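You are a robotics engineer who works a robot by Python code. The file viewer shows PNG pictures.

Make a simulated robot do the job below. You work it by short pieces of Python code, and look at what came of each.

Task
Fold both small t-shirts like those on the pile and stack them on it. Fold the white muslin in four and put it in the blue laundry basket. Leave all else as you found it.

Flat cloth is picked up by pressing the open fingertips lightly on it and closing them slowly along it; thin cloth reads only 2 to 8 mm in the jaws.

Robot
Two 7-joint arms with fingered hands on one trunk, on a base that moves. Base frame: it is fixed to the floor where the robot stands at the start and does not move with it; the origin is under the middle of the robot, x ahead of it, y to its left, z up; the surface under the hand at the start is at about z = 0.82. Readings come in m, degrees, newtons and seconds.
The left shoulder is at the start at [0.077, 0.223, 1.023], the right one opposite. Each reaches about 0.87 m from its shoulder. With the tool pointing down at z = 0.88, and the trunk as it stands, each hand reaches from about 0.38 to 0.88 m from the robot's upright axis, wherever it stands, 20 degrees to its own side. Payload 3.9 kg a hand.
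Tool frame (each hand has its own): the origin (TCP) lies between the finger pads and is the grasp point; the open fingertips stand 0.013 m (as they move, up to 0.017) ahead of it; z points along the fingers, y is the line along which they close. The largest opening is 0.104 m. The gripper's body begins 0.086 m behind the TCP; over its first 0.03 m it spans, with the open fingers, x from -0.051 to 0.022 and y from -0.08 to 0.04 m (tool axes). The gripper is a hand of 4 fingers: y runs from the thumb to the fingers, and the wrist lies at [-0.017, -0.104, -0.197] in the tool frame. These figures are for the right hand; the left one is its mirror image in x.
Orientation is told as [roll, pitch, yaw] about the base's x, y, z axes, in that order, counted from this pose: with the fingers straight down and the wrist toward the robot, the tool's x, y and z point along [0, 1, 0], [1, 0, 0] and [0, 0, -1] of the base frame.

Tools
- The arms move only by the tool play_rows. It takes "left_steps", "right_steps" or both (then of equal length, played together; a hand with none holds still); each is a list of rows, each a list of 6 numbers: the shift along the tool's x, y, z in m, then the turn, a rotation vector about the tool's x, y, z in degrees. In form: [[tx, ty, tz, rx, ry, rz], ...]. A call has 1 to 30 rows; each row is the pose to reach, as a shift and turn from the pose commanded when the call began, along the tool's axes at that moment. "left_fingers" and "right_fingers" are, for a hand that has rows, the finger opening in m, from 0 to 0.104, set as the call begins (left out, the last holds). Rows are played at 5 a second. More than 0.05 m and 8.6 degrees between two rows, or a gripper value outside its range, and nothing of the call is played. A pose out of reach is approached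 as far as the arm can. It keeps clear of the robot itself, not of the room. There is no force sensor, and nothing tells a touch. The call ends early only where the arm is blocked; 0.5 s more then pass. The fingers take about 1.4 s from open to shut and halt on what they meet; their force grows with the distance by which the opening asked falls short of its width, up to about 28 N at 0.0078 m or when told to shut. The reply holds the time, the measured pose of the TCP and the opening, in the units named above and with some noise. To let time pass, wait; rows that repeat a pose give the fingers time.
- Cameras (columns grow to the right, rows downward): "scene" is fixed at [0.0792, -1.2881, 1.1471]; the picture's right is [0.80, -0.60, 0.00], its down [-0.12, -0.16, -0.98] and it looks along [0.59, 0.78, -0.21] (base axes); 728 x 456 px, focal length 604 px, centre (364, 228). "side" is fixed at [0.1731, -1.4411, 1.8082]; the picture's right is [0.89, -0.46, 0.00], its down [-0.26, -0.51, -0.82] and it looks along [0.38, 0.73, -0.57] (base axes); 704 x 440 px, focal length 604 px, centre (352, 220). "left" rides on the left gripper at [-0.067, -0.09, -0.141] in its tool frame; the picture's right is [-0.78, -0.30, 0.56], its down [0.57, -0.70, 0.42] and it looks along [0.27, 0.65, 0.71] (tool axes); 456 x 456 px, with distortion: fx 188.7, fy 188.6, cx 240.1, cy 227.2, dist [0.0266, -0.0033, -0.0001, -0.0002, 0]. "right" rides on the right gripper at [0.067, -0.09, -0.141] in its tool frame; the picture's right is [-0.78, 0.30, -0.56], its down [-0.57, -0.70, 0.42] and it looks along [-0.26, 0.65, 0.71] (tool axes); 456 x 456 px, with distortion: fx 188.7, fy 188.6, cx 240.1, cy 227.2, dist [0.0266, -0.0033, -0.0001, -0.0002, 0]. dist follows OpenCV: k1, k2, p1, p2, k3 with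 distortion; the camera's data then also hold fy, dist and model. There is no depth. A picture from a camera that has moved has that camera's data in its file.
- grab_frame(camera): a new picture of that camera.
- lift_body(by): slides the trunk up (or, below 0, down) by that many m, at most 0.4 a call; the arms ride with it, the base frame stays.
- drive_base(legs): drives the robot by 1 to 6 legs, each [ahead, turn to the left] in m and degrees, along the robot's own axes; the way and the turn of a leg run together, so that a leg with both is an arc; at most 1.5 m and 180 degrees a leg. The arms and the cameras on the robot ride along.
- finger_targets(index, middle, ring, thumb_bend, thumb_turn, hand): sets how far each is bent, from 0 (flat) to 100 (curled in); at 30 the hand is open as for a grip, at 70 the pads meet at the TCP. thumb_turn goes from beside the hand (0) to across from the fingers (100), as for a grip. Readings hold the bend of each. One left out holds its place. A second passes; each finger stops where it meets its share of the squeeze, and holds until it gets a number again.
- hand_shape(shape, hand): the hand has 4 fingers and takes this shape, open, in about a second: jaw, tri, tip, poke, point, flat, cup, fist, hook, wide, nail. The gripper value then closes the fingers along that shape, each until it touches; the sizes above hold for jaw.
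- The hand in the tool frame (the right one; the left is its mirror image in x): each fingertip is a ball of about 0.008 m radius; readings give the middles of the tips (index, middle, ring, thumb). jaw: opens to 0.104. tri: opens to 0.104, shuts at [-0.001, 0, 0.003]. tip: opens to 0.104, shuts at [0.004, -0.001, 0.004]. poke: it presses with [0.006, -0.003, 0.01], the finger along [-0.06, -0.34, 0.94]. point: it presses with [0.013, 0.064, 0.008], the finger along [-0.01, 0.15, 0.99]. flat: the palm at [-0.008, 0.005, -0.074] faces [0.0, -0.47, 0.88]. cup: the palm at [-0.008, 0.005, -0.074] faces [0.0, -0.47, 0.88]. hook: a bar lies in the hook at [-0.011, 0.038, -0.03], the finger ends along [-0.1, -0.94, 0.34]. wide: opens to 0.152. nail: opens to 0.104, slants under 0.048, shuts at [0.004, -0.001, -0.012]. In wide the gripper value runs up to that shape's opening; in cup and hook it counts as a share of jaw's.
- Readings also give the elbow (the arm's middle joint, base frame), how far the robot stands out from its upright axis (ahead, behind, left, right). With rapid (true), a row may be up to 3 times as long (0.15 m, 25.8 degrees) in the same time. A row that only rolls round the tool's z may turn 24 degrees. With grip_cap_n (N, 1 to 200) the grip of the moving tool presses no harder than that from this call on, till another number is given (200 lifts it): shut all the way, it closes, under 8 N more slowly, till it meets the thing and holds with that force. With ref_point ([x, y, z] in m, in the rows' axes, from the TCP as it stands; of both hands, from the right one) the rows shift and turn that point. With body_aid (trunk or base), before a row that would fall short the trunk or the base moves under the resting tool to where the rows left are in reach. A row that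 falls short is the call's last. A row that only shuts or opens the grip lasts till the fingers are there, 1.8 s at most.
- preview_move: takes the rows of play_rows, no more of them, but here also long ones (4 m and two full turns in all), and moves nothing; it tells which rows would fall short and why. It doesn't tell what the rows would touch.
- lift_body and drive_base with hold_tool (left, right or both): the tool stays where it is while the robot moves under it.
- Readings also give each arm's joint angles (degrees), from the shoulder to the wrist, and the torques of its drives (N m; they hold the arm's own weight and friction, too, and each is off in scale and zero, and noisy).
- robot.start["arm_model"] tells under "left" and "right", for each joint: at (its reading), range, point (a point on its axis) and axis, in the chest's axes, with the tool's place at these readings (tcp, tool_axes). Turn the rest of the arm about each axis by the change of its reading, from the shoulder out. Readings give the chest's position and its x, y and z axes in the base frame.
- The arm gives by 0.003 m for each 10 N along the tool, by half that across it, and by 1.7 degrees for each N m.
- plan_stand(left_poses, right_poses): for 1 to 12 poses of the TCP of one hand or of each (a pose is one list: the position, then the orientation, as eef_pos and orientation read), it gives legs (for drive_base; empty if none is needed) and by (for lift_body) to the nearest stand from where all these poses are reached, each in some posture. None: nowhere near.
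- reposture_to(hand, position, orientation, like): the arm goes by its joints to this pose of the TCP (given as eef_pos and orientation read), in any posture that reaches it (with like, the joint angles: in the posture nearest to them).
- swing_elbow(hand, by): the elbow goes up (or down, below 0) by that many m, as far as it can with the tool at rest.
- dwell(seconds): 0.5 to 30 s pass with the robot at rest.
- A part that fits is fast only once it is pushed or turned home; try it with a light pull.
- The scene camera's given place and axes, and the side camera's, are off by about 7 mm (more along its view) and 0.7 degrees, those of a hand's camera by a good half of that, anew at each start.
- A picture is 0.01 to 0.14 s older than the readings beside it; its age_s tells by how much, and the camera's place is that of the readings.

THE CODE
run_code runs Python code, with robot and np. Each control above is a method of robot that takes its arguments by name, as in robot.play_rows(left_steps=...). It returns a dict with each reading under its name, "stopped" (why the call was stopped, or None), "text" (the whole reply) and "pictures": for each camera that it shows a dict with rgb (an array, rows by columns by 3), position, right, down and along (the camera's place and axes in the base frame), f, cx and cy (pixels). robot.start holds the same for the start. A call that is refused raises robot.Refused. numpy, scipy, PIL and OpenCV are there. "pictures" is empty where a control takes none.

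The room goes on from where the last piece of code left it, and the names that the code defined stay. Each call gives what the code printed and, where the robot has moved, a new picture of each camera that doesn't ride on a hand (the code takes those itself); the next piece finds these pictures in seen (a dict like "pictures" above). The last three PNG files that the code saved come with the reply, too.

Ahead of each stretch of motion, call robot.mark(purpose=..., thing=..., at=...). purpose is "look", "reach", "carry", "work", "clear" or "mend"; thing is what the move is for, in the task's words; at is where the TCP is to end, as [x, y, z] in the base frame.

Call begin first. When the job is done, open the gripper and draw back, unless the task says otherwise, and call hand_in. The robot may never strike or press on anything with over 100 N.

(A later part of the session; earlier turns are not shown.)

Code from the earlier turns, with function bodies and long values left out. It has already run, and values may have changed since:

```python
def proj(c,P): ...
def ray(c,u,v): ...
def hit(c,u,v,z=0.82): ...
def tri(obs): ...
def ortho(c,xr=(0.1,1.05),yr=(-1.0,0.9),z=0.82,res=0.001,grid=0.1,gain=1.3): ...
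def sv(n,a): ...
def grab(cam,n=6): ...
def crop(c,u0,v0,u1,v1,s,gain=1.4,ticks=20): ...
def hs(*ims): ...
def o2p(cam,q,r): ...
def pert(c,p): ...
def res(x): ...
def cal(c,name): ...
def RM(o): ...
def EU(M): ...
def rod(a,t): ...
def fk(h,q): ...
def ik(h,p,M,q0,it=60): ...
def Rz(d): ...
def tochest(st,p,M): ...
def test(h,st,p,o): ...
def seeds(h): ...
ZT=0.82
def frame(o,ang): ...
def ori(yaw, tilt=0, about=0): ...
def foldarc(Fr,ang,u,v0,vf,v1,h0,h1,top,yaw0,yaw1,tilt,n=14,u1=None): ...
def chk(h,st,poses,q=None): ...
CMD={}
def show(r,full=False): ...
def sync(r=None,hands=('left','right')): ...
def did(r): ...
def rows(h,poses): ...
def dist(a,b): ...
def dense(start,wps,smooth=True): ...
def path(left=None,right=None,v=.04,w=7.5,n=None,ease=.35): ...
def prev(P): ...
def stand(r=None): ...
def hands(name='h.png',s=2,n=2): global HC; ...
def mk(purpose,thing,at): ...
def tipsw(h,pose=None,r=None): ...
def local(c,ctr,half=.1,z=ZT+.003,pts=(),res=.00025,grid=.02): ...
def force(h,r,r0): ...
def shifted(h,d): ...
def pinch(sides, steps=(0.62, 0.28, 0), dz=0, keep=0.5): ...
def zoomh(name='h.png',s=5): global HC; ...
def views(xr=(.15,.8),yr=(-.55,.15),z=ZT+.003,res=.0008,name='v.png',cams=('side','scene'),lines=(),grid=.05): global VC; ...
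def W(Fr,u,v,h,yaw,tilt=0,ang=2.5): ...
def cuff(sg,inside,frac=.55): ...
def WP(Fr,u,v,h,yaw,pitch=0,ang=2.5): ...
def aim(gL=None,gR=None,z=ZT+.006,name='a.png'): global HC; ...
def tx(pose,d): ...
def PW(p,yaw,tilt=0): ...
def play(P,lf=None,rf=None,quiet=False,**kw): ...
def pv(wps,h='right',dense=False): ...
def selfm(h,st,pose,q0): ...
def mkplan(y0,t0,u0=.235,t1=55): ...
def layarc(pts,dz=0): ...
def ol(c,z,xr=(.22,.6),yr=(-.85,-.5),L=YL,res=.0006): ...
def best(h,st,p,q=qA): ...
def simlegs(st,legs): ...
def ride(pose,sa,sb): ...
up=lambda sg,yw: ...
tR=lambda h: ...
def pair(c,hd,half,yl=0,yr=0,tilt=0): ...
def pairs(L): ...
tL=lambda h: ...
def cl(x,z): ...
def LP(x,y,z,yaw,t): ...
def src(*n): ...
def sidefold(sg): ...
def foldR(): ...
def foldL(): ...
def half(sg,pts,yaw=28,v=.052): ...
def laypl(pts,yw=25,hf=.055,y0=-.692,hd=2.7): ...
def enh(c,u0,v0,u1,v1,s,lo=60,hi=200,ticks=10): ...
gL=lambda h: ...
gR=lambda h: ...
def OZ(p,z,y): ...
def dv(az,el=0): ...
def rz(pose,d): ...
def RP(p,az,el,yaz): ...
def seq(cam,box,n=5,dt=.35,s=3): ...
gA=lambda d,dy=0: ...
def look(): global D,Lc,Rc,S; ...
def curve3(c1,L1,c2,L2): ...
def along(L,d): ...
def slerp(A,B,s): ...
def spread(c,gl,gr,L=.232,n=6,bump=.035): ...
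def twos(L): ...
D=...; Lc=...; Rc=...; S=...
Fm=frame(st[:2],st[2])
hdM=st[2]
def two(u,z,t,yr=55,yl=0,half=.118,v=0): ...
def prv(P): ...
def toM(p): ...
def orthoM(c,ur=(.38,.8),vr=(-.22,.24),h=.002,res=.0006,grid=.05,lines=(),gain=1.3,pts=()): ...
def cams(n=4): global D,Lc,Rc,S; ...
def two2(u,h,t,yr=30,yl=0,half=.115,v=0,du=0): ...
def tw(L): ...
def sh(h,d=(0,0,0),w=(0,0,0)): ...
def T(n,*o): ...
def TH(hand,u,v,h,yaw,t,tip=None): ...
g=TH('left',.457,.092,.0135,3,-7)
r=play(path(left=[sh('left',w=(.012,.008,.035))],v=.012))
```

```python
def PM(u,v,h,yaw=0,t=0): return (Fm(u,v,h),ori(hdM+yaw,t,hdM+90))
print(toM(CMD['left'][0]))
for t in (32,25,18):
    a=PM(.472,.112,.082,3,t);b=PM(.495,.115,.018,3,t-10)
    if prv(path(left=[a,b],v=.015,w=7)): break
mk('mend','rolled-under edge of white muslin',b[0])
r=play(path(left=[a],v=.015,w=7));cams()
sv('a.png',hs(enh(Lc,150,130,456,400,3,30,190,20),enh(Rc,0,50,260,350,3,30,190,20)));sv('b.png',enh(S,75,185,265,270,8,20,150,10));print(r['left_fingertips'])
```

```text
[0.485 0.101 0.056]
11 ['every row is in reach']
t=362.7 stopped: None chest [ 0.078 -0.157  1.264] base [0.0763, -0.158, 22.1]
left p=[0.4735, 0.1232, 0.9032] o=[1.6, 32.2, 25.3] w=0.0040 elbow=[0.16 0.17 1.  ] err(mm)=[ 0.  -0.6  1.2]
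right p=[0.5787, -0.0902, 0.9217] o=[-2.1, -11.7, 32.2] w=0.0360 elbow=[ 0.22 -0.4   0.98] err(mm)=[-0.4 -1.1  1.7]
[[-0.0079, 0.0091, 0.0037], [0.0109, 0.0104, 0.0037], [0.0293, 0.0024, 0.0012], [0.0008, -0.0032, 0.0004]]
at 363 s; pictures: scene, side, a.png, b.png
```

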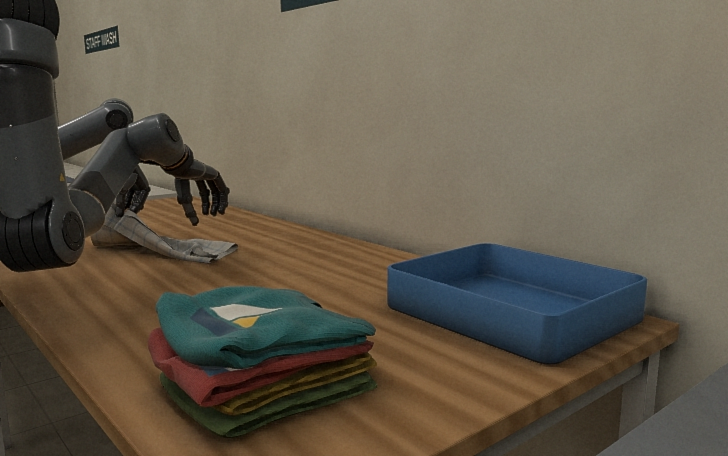

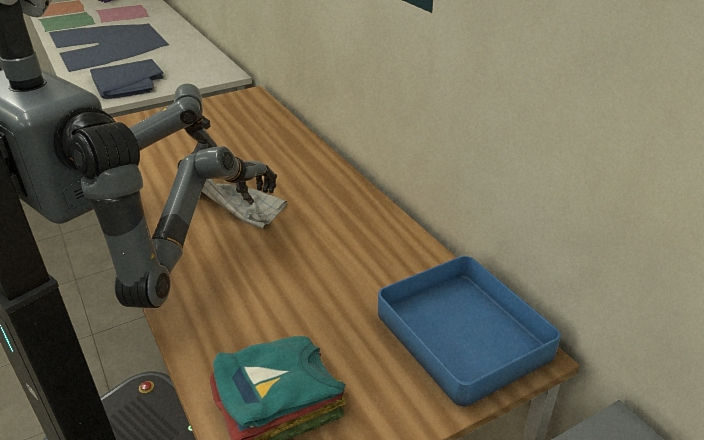

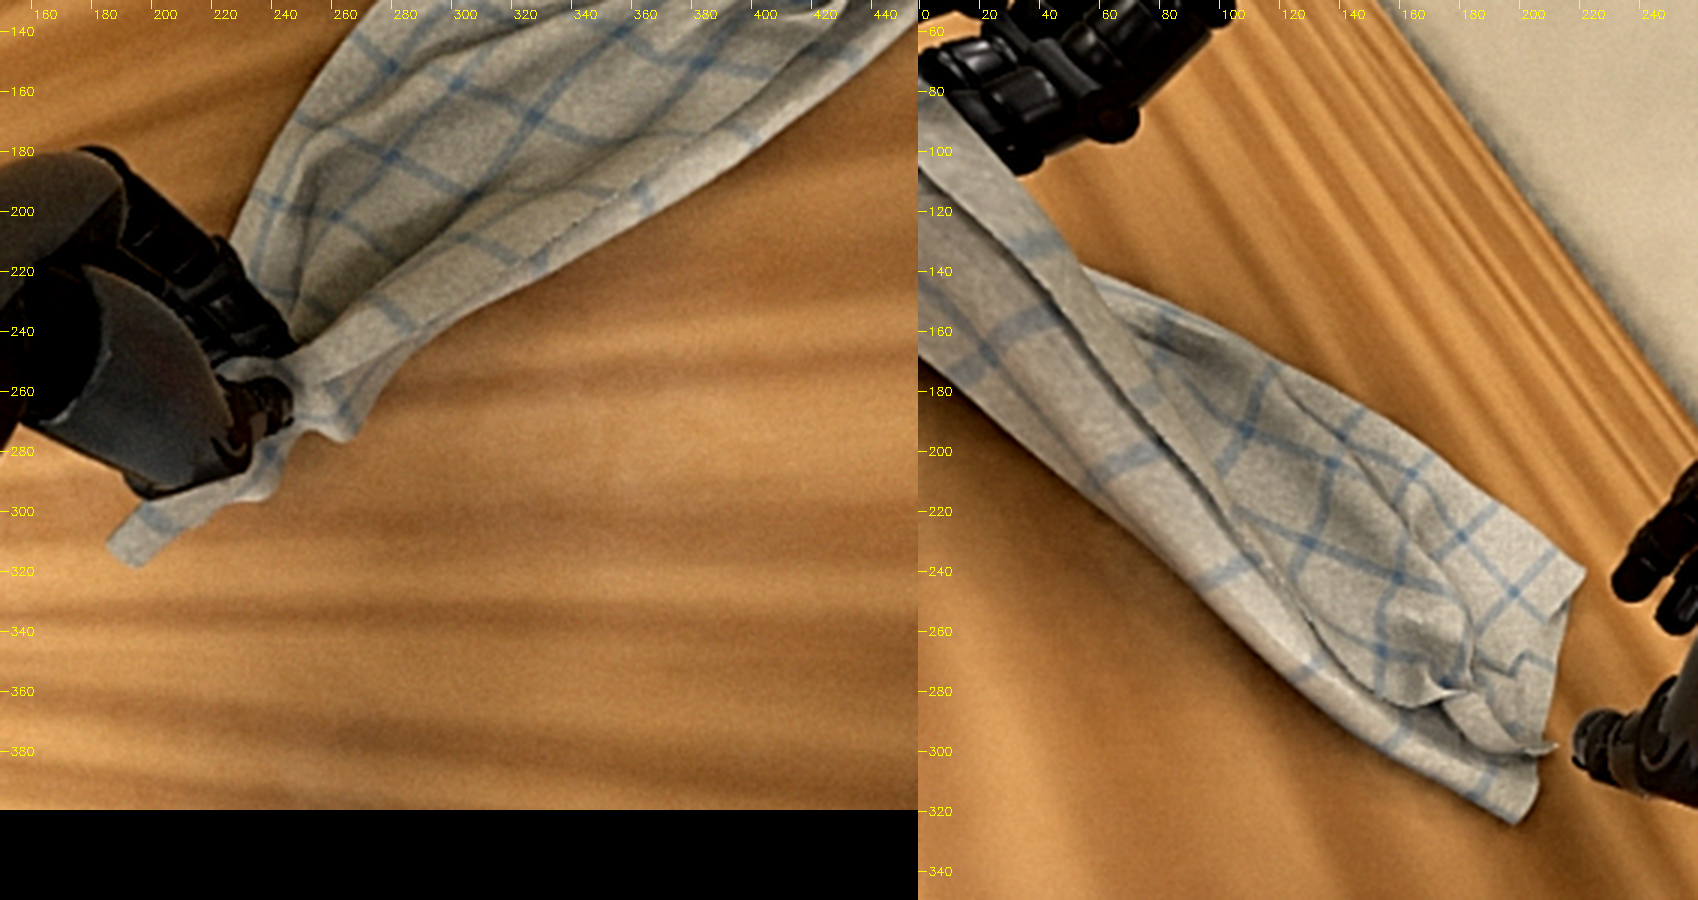

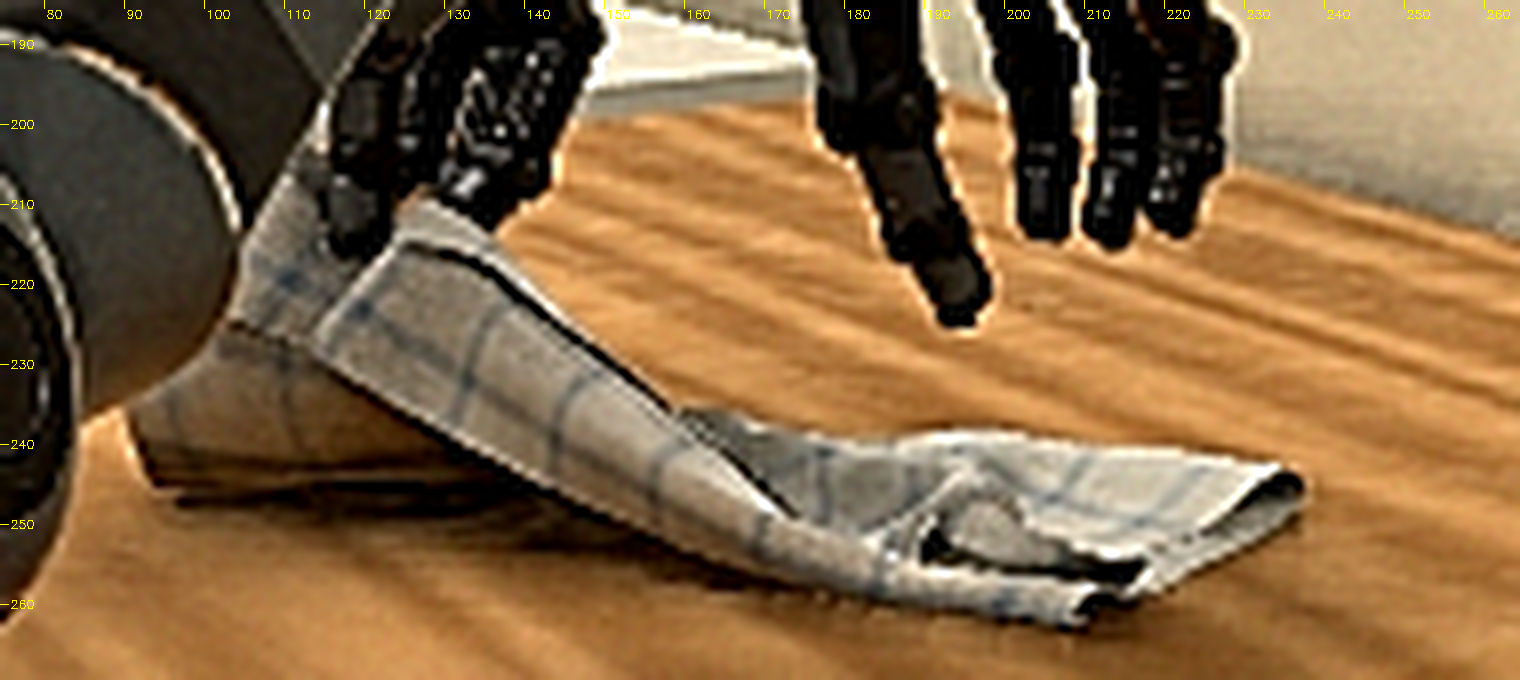

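```python
sv('a.png',hs(orthoM(Lc,(.38,.66),h=.004),orthoM(Rc,(.38,.66),h=.004)));sv('b.png',enh(D,170,140,300,240,8,20,170,10))
T('e2',(Rc,10,174),(S,131,238));T('e3',(Rc,55,215),(S,144,245));T('e4',(Rc,95,247),(S,157,252));T('B',(Rc,200,325),(S,209,263));T('C',(Rc,213,299),(S,217,255));T('pk',(Rc,170,279),(S,190,252))
T('out',(Lc,266,276),(S,114,229));T('Dc',(Lc,196,319),(S,103,224))
```

```text
e2 [0.456 0.063 0.036] [1.4 1.4]
e3 [0.458 0.024 0.024] [1. 1.]
e4 [ 0.462 -0.014  0.012] [0.8 0.8]
B [ 0.474 -0.154  0.003] [0.5 0.5]
C [ 0.504 -0.149  0.013] [0.1 0.1]
pk [ 0.484 -0.09   0.017] [0.3 0.3]
out [0.448 0.104 0.054] [0.4 0.4]
Dc [0.457 0.179 0.066] [17.5 17.5]
at 363 s; pictures: a.png, b.png
```

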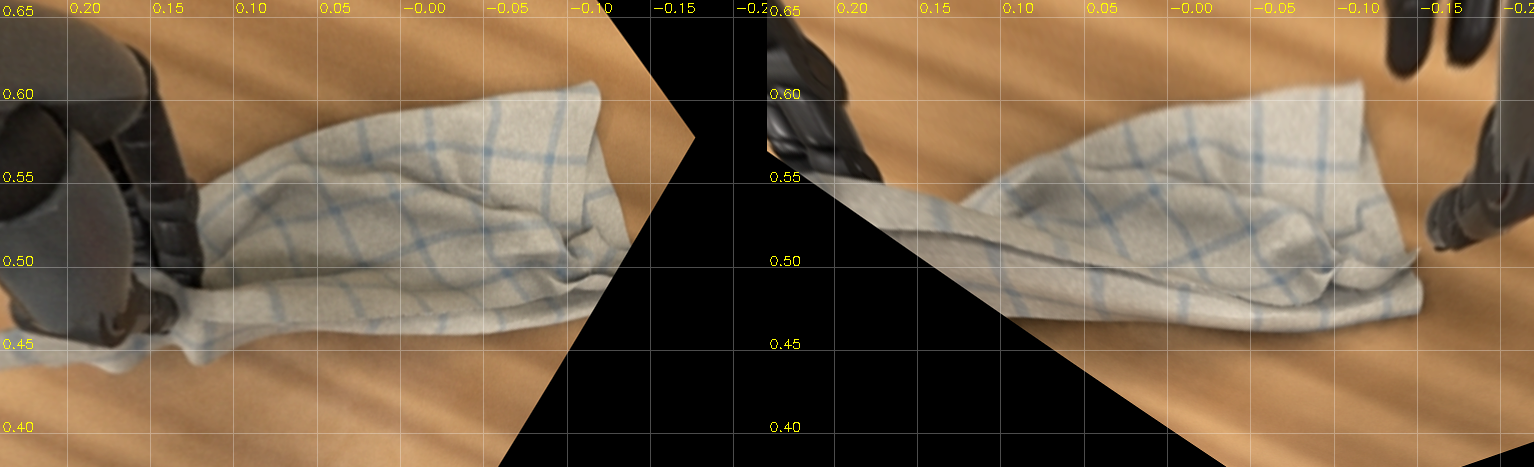

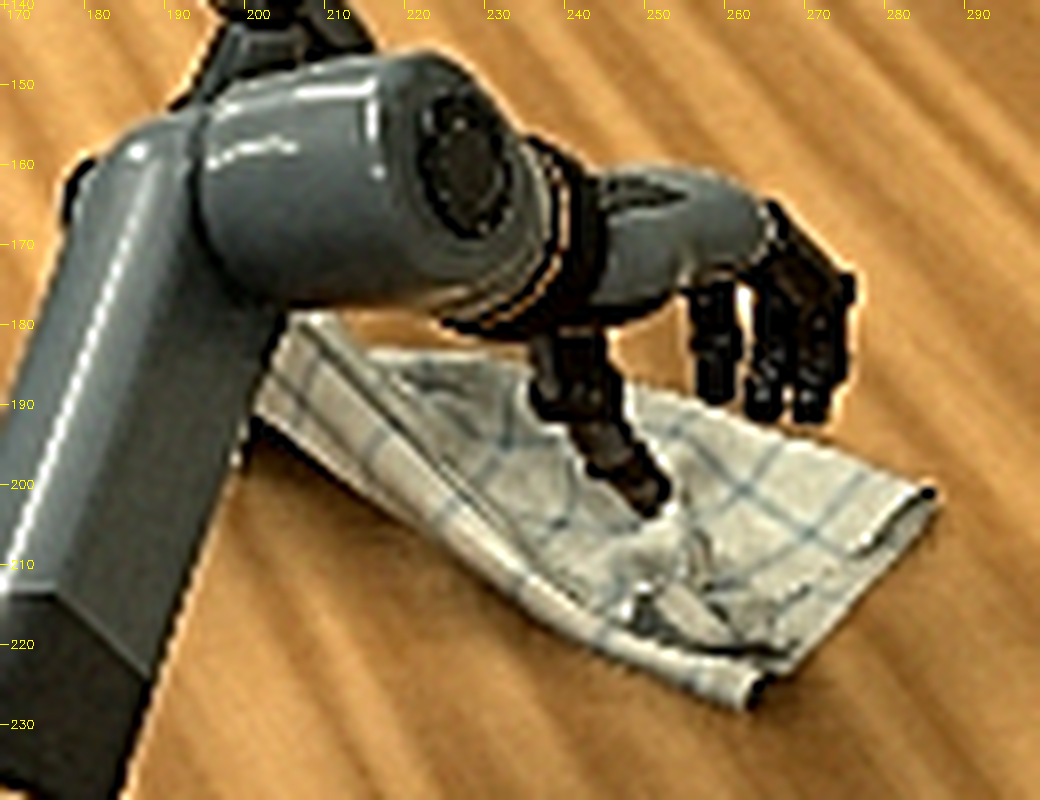

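```python
L=[PM(.43,.108,.074,8,32),PM(.424,.114,.046,10,32),PM(.430,.120,.023,10,22),PM(.434,.122,.0125,10,0)]
P=path(left=L,v=.012,w=7)
if prv(P):
    r=play(P);r0=r;cams()
    sv('a.png',hs(orthoM(Lc,(.36,.66),h=.004),orthoM(Rc,(.36,.66),h=.004)));sv('b.png',enh(S,70,205,260,275,8,20,150,10));print([toM(p) for p in tipsw('left')])
```

```text
12 ['every row is in reach']
t=366.1 stopped: None chest [ 0.078 -0.157  1.264] base [0.0763, -0.158, 22.1]
left p=[0.4335, 0.1175, 0.8357] o=[0.0, -0.1, 31.8] w=0.0039 elbow=[0.   0.17 0.99] err(mm)=[-1.  -1.3  3.2]
right p=[0.5783, -0.0907, 0.9217] o=[-2.1, -11.8, 32.2] w=0.0360 elbow=[ 0.22 -0.4   0.98] err(mm)=[-0.8 -1.6  1.7]
[array([0.443, 0.115, 0.012]), array([0.441, 0.134, 0.012]), array([0.43 , 0.15 , 0.015]), array([0.429, 0.122, 0.017])]
at 366 s; pictures: scene, side, a.png, b.png
```

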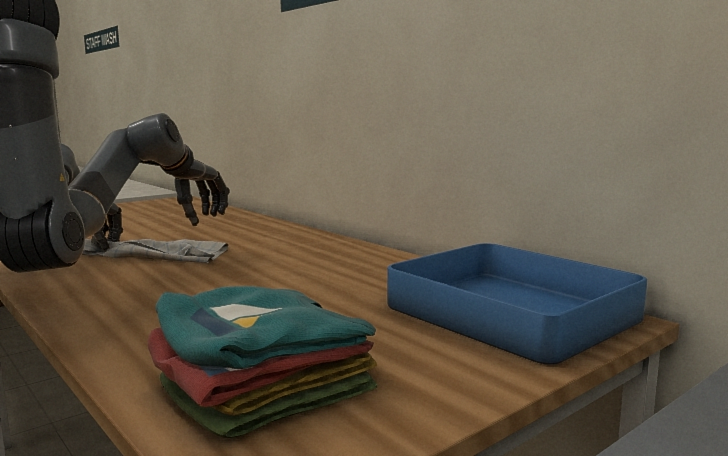

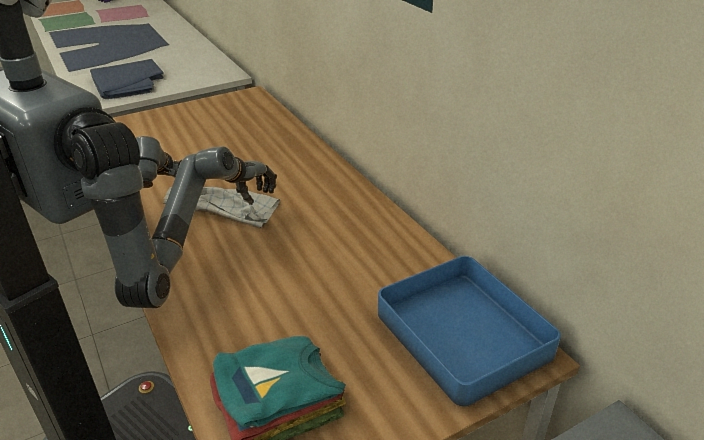

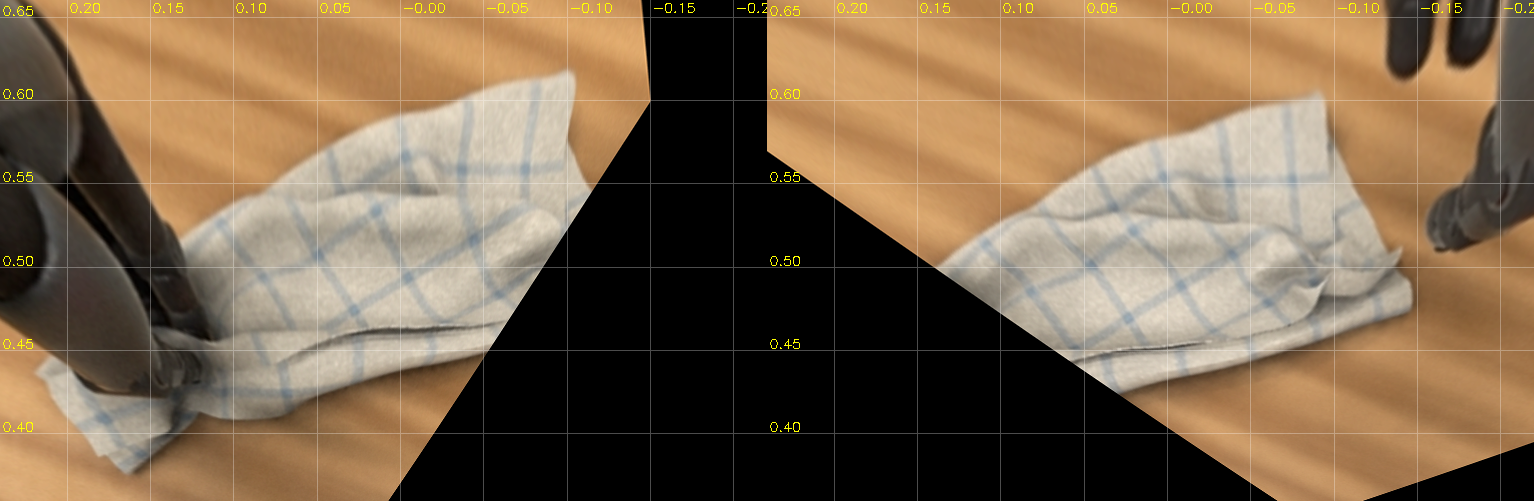

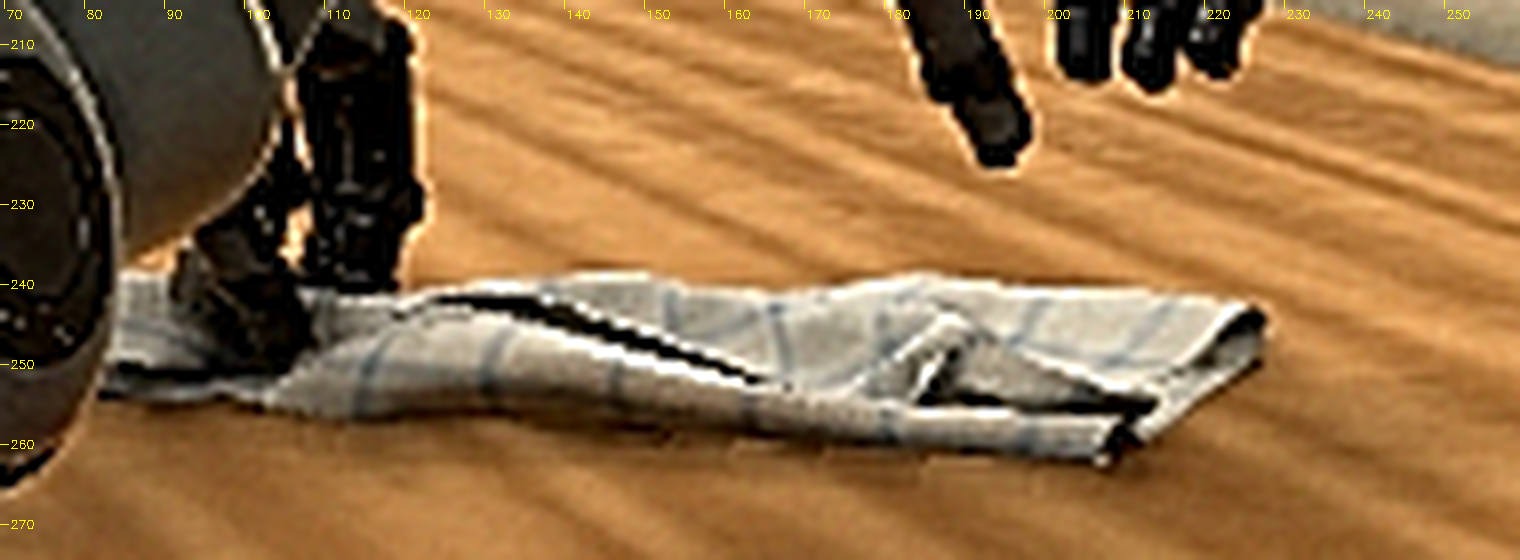

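```python
a=PW(Fm(.433,.122,.0095),hdM+12,-6)
r=play({'left':[PW(Fm(.434,.122,.011),hdM+11,-4),a,a]},lf=.042,quiet=True);print(force('left',r,r0),[toM(p) for p in tipsw('left')])
r=play(path(left=[PW(Fm(.43,.122,.06),hdM+12,-6)],v=.015));cams()
sv('a.png',hs(orthoM(Lc,(.34,.64),h=.004),orthoM(Rc,(.34,.64),h=.004)));sv('b.png',enh(S,70,205,260,275,8,20,150,10));sv('c.png',enh(Lc,150,130,456,400,4,30,190,20))
```

```text
[ 3.3  1.8 11. ] [array([0.463, 0.118, 0.016]), array([0.46 , 0.137, 0.016]), array([0.454, 0.158, 0.019]), array([0.4  , 0.113, 0.012])]
t=368.4 stopped: None chest [ 0.078 -0.157  1.264] base [0.0763, -0.158, 22.1]
left p=[0.4303, 0.1165, 0.8812] o=[0.0, -5.9, 34.0] w=0.0423 elbow=[-0.    0.16  0.99] err(mm)=[-0.5 -0.8  1.2]
right p=[0.5785, -0.0904, 0.922] o=[-2.1, -11.8, 32.3] w=0.0360 elbow=[ 0.22 -0.4   0.98] err(mm)=[-0.6 -1.3  2. ]
at 369 s; pictures: scene, side, a.png, b.png, c.png
```

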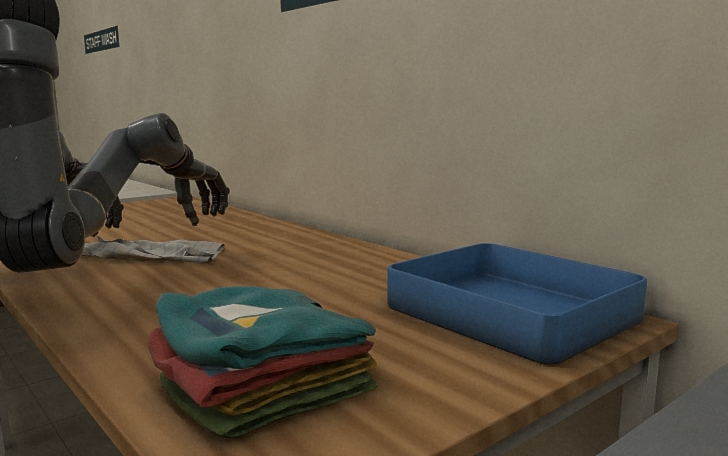

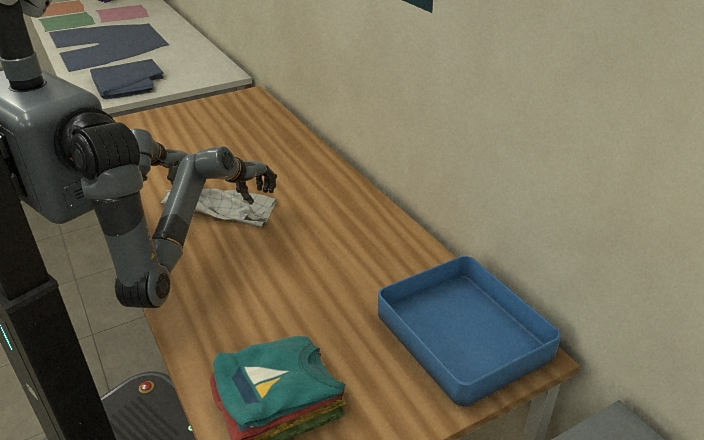

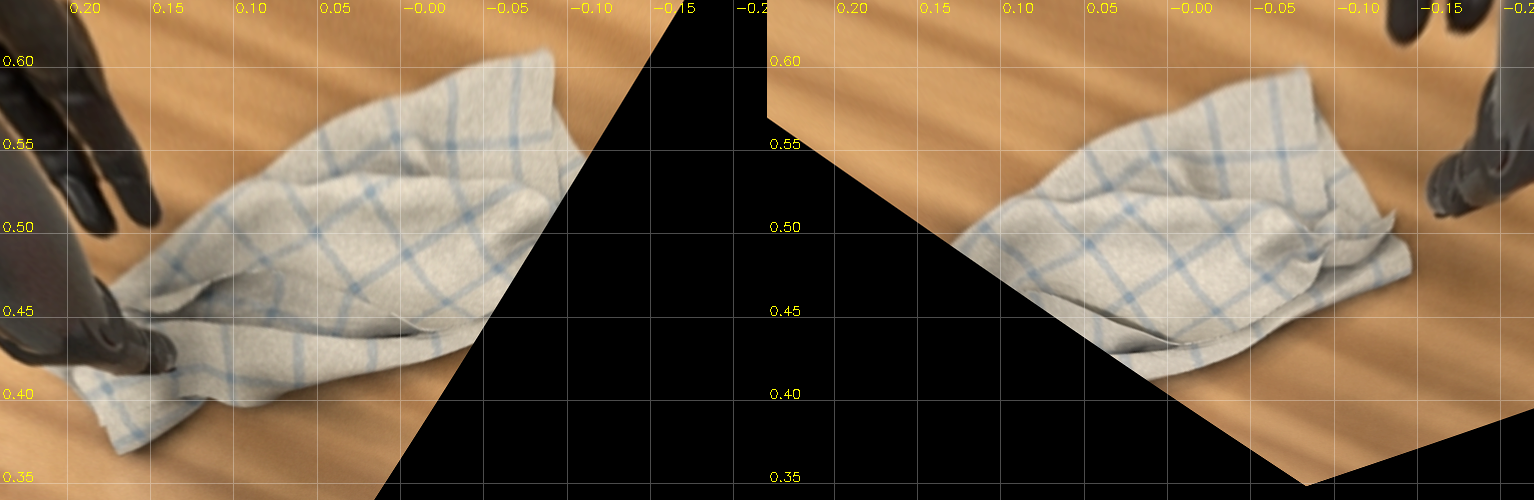

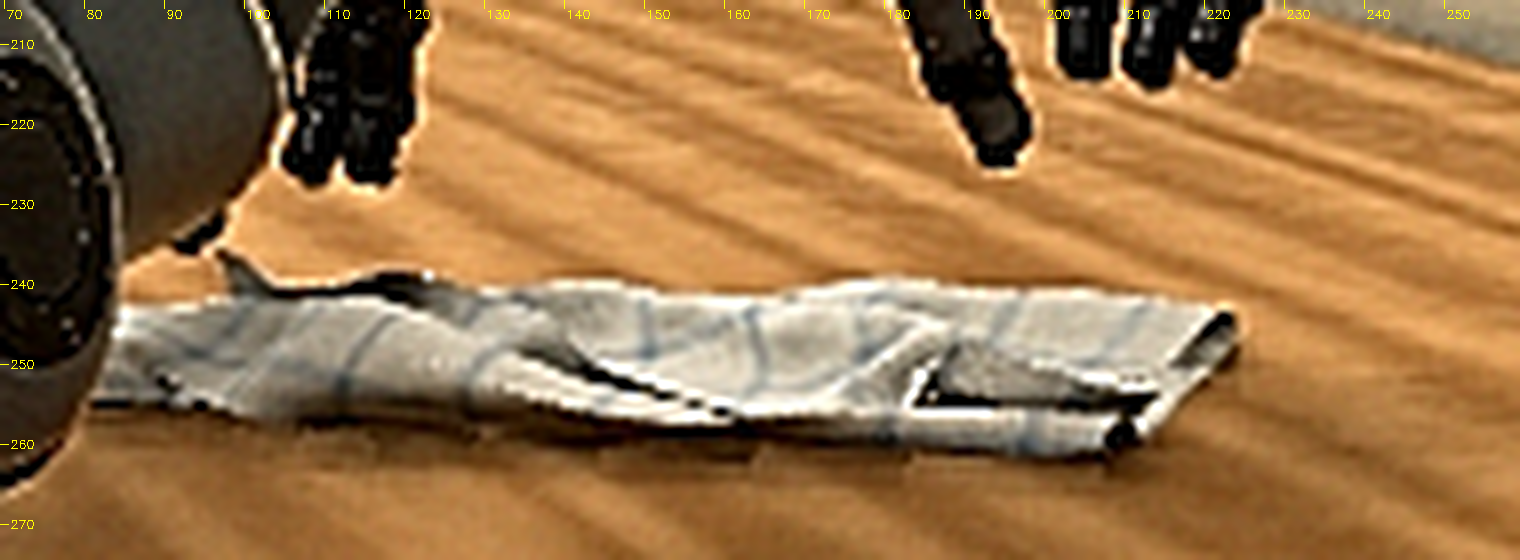

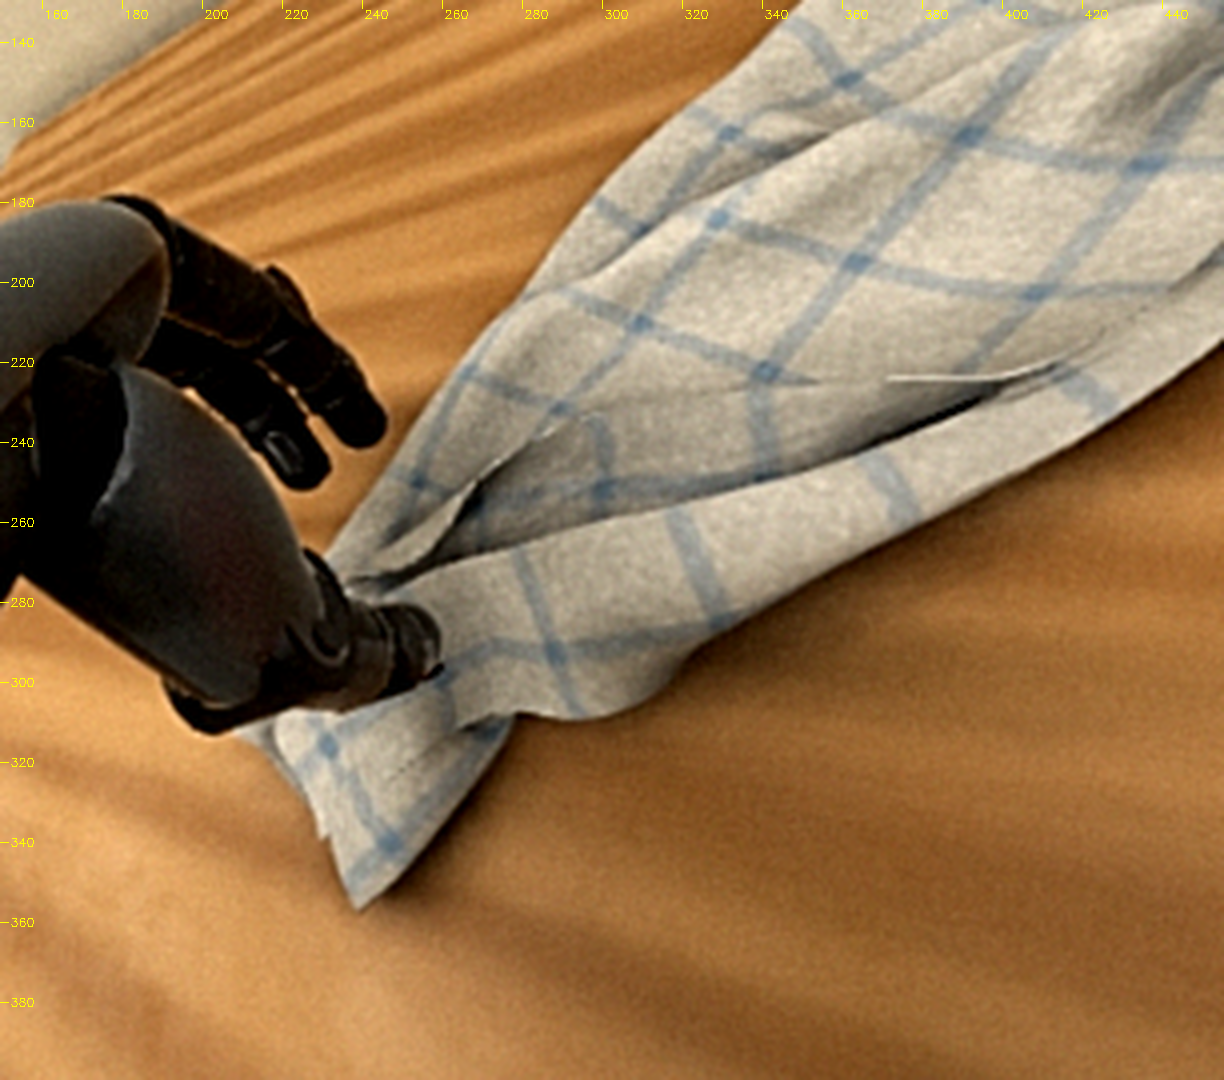

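```python
cams(10)
sv('a.png',hs(enh(Lc,215,205,365,300,7,40,190,10),enh(S,82,225,162,265,10,20,150,5)))
sv('b.png',enh(Rc,0,180,230,335,6,40,200,10))
T('A',(Lc,238,276),(S,97,236));T('h1',(Lc,268,250),(S,110,240));T('h2',(Lc,298,233),(S,122,239));T('C',(Rc,213,297),(S,214,254))
```

```text
A [0.431 0.141 0.037] [1.9 1.9]
h1 [0.444 0.105 0.033] [7.6 7.6]
h2 [0.445 0.068 0.039] [6.3 6.3]
C [ 0.501 -0.145  0.017] [1.9 1.9]
at 369 s; pictures: a.png, b.png
```

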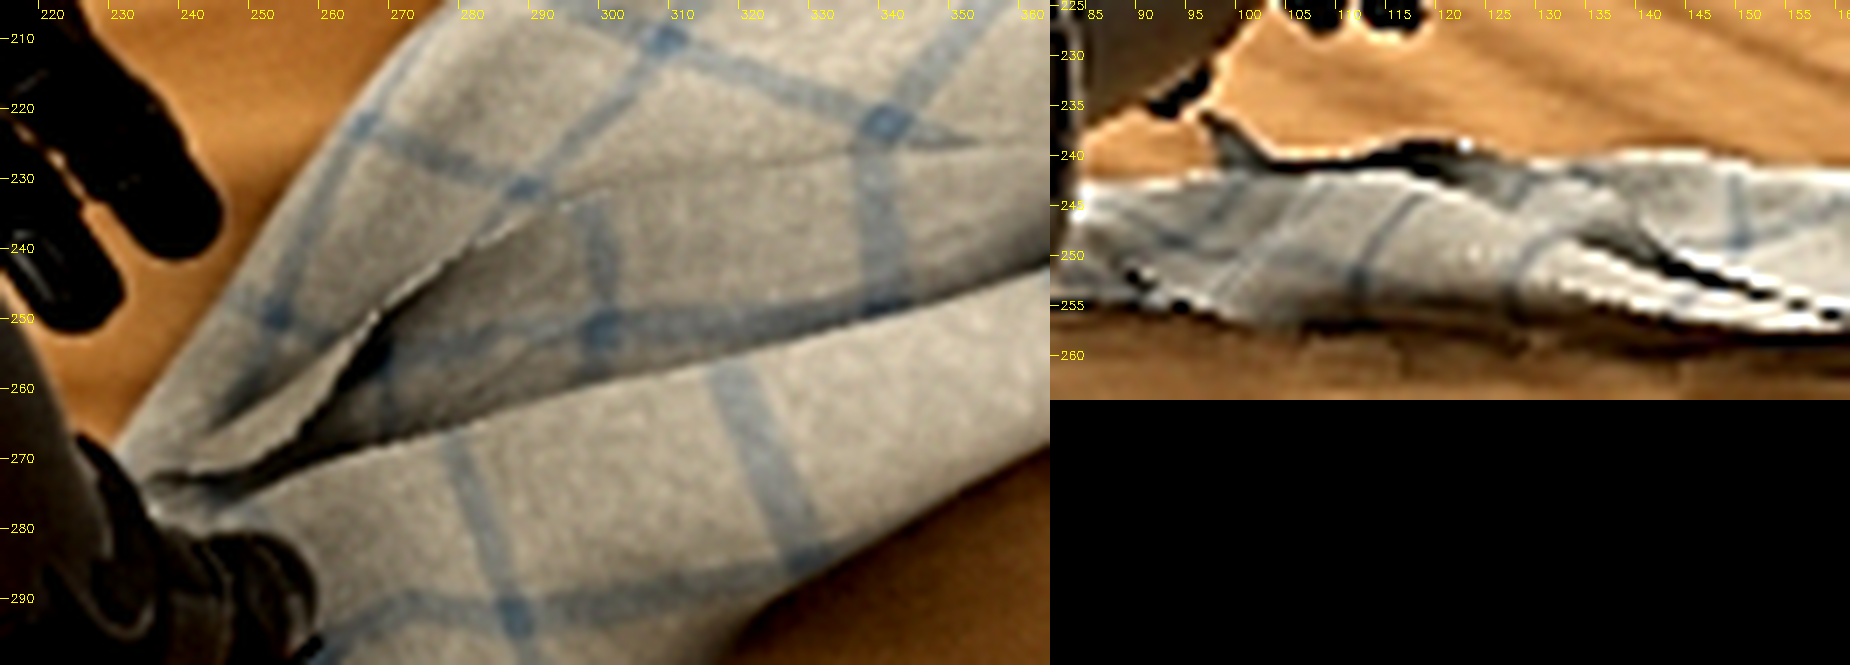

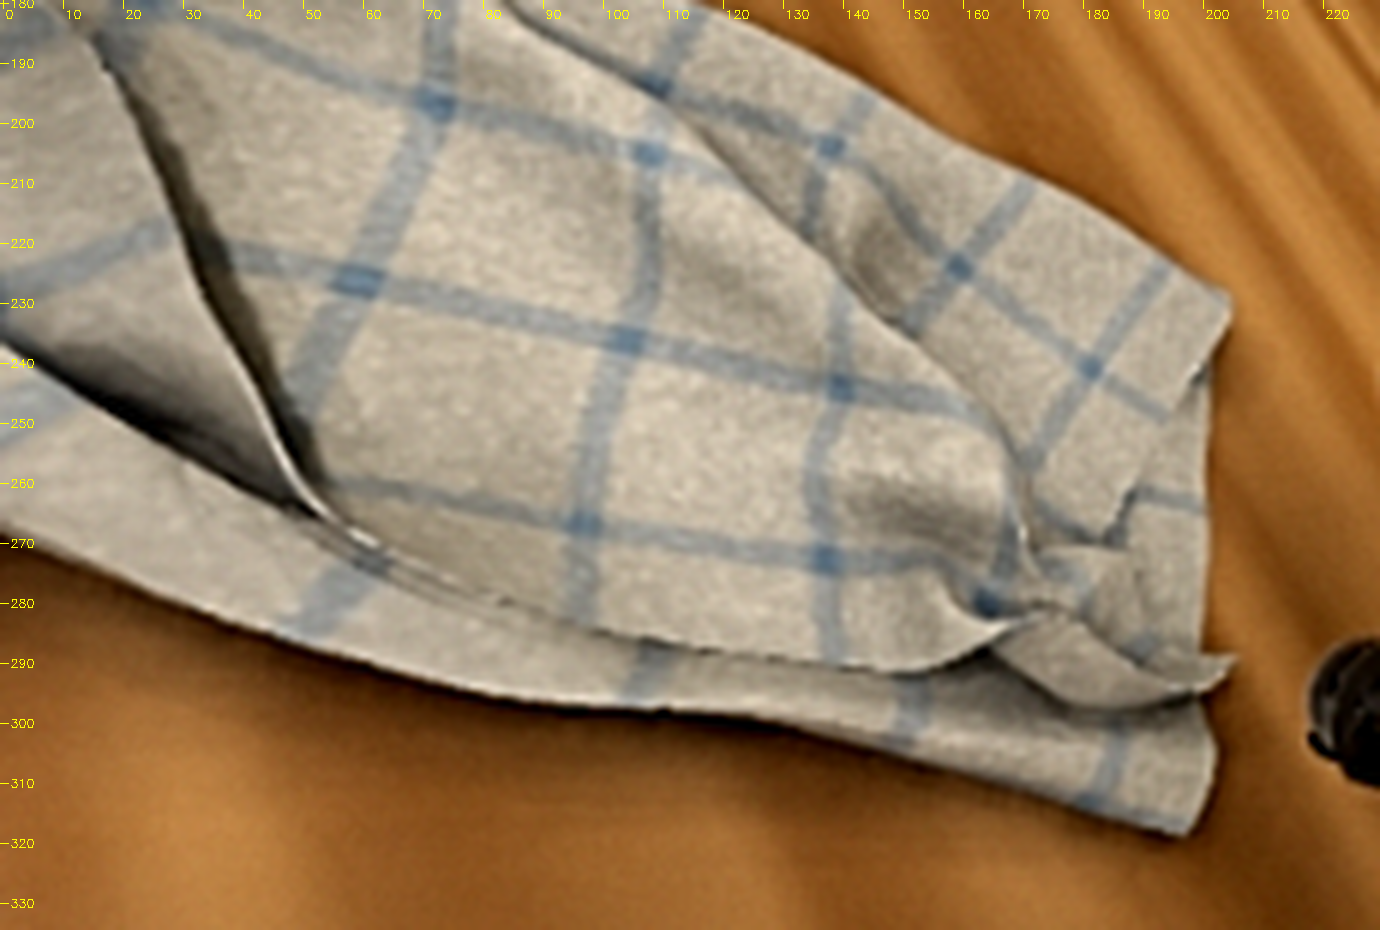

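```python
hemS=[(96.5,235.5),(100,237.5),(103,240.3),(110,240),(117,238.7),(124,239),(130,241),(136,243),(141,248),(150,253),(160,256)]
for q,(p,e) in zip(*(lambda L:(L,curve3(Lc,L,S,hemS)))([(236,273),(248,272),(257,266),(262,258),(268,250),(283,239),(298,233),(320,228),(340,225),(380,224),(410,221)])): print('hem',q,toM(p),e)
crS=[(84,243),(95,242),(104,241.7),(113,241.7),(119,243),(126,246),(133,248),(143,252),(152,255.5)]
for q,(p,e) in zip(*(lambda L:(L,curve3(Lc,L,S,crS)))([(245,277),(260,271),(279,266),(317,256),(365,243)])): print('crest',q,toM(p),e)
T('r3',(Lc,279,266),(S,101,242));T('r4',(Lc,317,257),(S,118,244));T('l4',(Lc,340,225),(S,130,241.5),(Rc,28,217))
for n,q in {'x':(254,250),'x2':(289,231),'ft':(245,265)}.items(): print(n,toM(hit(Lc,*q,ZT+.012)))
print([toM(p) for p in tipsw('left')],toM(Lc['position']))
```

```text
hem (236, 273) [0.442 0.148 0.03 ] 0.0
hem (248, 272) [0.439 0.134 0.026] 0.0001
hem (257, 266) [0.441 0.12  0.028] 0.0
hem (262, 258) [0.448 0.112 0.029] 0.0001
hem (268, 250) [0.453 0.103 0.031] 0.0001
hem (283, 239) [0.458 0.084 0.03 ] 0.0001
hem (298, 233) [0.46  0.067 0.028] 0.0001
hem (320, 228) [0.455 0.047 0.027] 0.0
hem (340, 225) [0.457 0.03  0.017] 0.0
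hem (380, 224) [0.439 0.003 0.021] 0.0
hem (410, 221) [ 0.432 -0.014  0.021] 0.0
crest (245, 277) [0.438 0.141 0.022] 0.0
crest (260, 271) [0.436 0.119 0.025] 0.0002
crest (279, 266) [0.432 0.096 0.029] 0.0001
crest (317, 256) [0.428 0.058 0.029] 0.0001
crest (365, 243) [0.426 0.02  0.025] 0.0
r3 [0.419 0.098 0.034] [10.2 10.2]
r4 [0.423 0.06  0.031] [2.6 2.6]
l4 [0.437 0.03  0.037] [5. 7. 5.]
x [0.474 0.13  0.012]
x2 [0.479 0.08  0.012]
ft [0.459 0.146 0.012]
[array([0.459, 0.118, 0.06 ]), array([0.456, 0.137, 0.06 ]), array([0.451, 0.159, 0.063]), array([0.401, 0.115, 0.054])] [0.342 0.034 0.192]
at 369 s; pictures: none, as the robot has not moved
```

```python
tip=(0,-.020,.0035)
L=[TH('left',.436,.102,.036,15,-8,tip),TH('left',.4385,.102,.0145,15,-8,tip)]
mk('mend','top corner of white muslin',L[-1][0])
r=play(path(left=L,v=.011),lf=.024);cams()
sv('a.png',enh(Lc,170,190,350,340,6,20,180,10));sv('b.png',enh(S,70,205,180,270,10,20,150,10));print([toM(p) for p in tipsw('left')])
```

```text
t=370.2 stopped: None chest [ 0.078 -0.157  1.264] base [0.0763, -0.158, 22.1]
left p=[0.4613, 0.1126, 0.8415] o=[-0.2, -7.7, 36.8] w=0.0227 elbow=[0.02 0.15 0.99] err(mm)=[-0.3 -1.   0.8]
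right p=[0.5785, -0.0904, 0.9219] o=[-2.1, -11.8, 32.3] w=0.0360 elbow=[ 0.22 -0.4   0.98] err(mm)=[-0.6 -1.3  1.9]
[array([0.478, 0.103, 0.021]), array([0.474, 0.121, 0.02 ]), array([0.468, 0.141, 0.023]), array([0.438, 0.101, 0.016])]
at 370 s; pictures: scene, side, a.png, b.png
```

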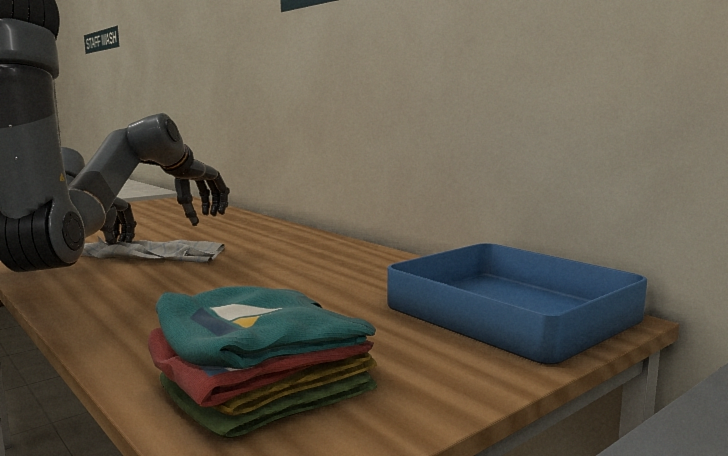

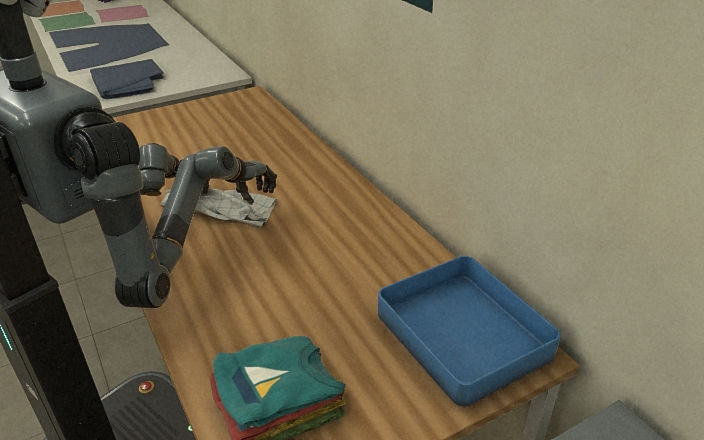

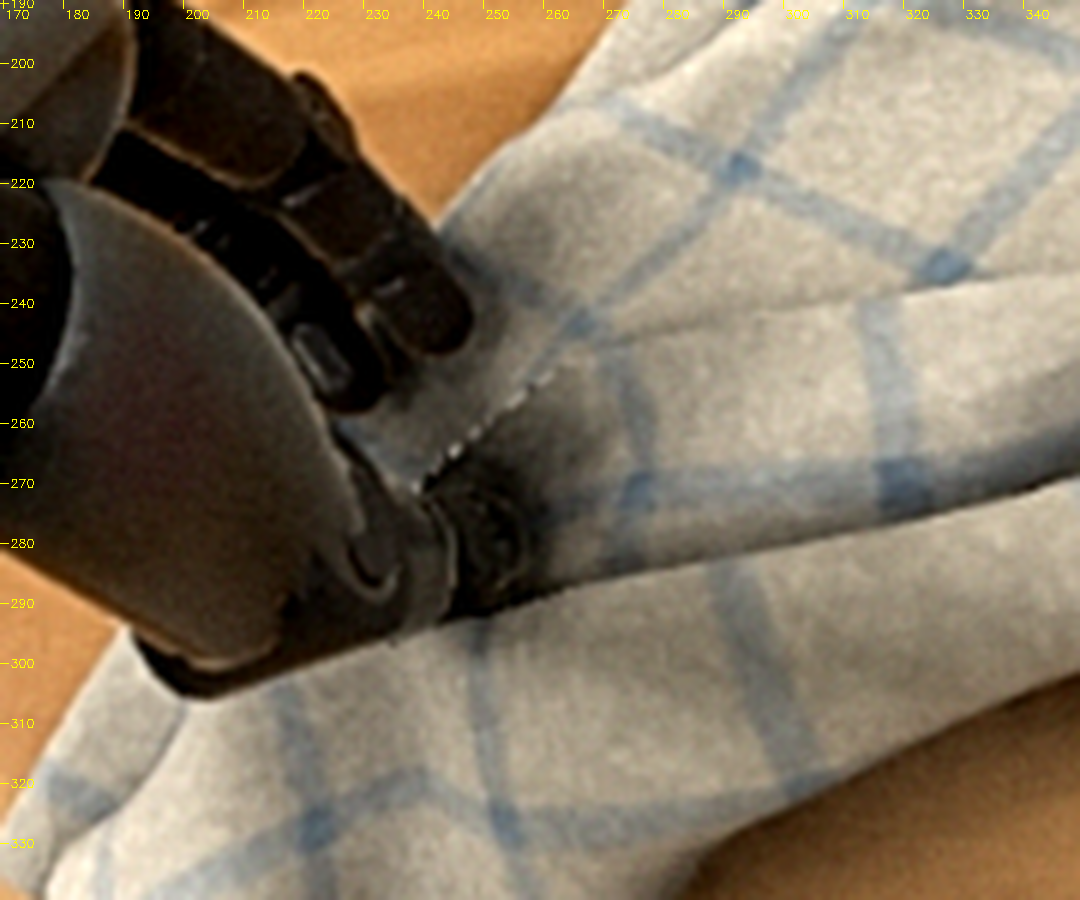

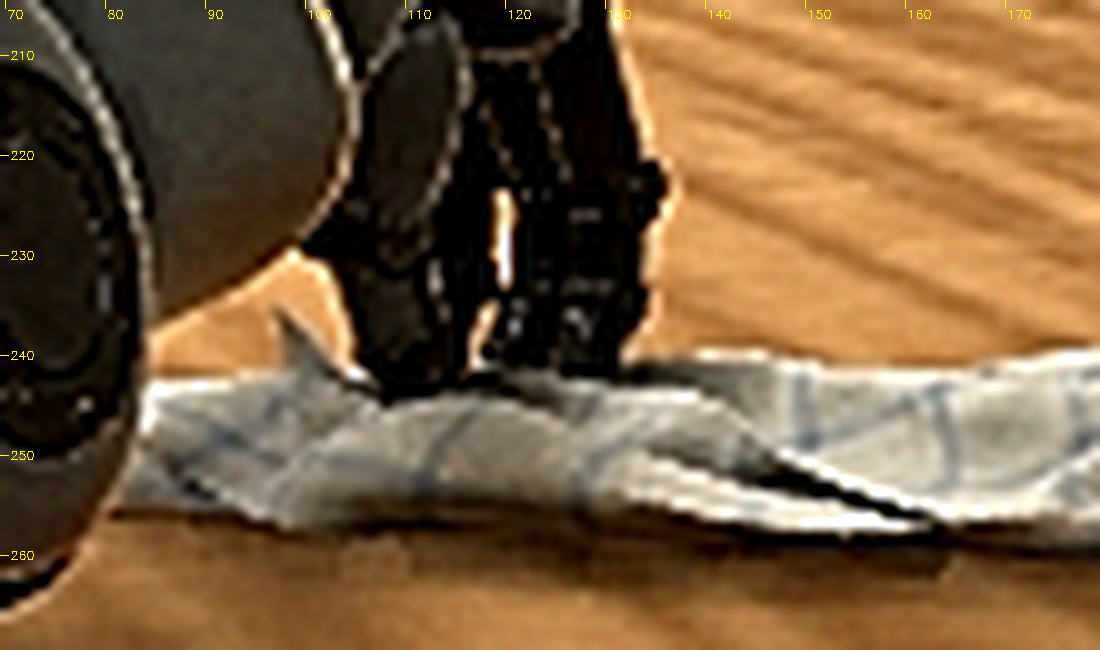

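```python
r=play({'left':[TH('left',.4385,.102,.014,15,-1,tip)]},quiet=True)
r=pinch({'left':(.024,-1)},steps=(.45,0),keep=.4,dz=.001);print(r['left_width'],r['left_fingertips'])
r=play(path(left=[sh('left',w=(.012,0,.05))],v=.013));cams()
sv('a.png',hs(enh(Lc,150,130,456,400,3,30,190,20),enh(Rc,0,80,260,350,3,30,190,20)));sv('b.png',enh(S,70,185,260,270,8,20,150,10));print(r['left_fingertips'])
```

```text
0.0018 [[-0.0069, 0.0075, 0.0029], [0.0117, 0.0065, 0.002], [0.0307, 0.0034, 0.0007], [0.0001, -0.0011, -0.0001]]
t=374.4 stopped: None chest [ 0.078 -0.157  1.263] base [0.0763, -0.158, 22.1]
left p=[0.4649, 0.112, 0.8895] o=[0.1, -0.9, 37.1] w=0.0003 elbow=[0.05 0.15 0.98] err(mm)=[-0.7 -0.7  0.7]
right p=[0.5786, -0.0904, 0.9219] o=[-2.1, -11.8, 32.3] w=0.0360 elbow=[ 0.22 -0.4   0.98] err(mm)=[-0.5 -1.3  1.9]
[[-0.0066, 0.0056, 0.0028], [0.0105, 0.0054, 0.0026], [0.03, 0.0025, 0.0008], [0.0013, -0.0008, -0.0001]]
at 375 s; pictures: scene, side, a.png, b.png
```

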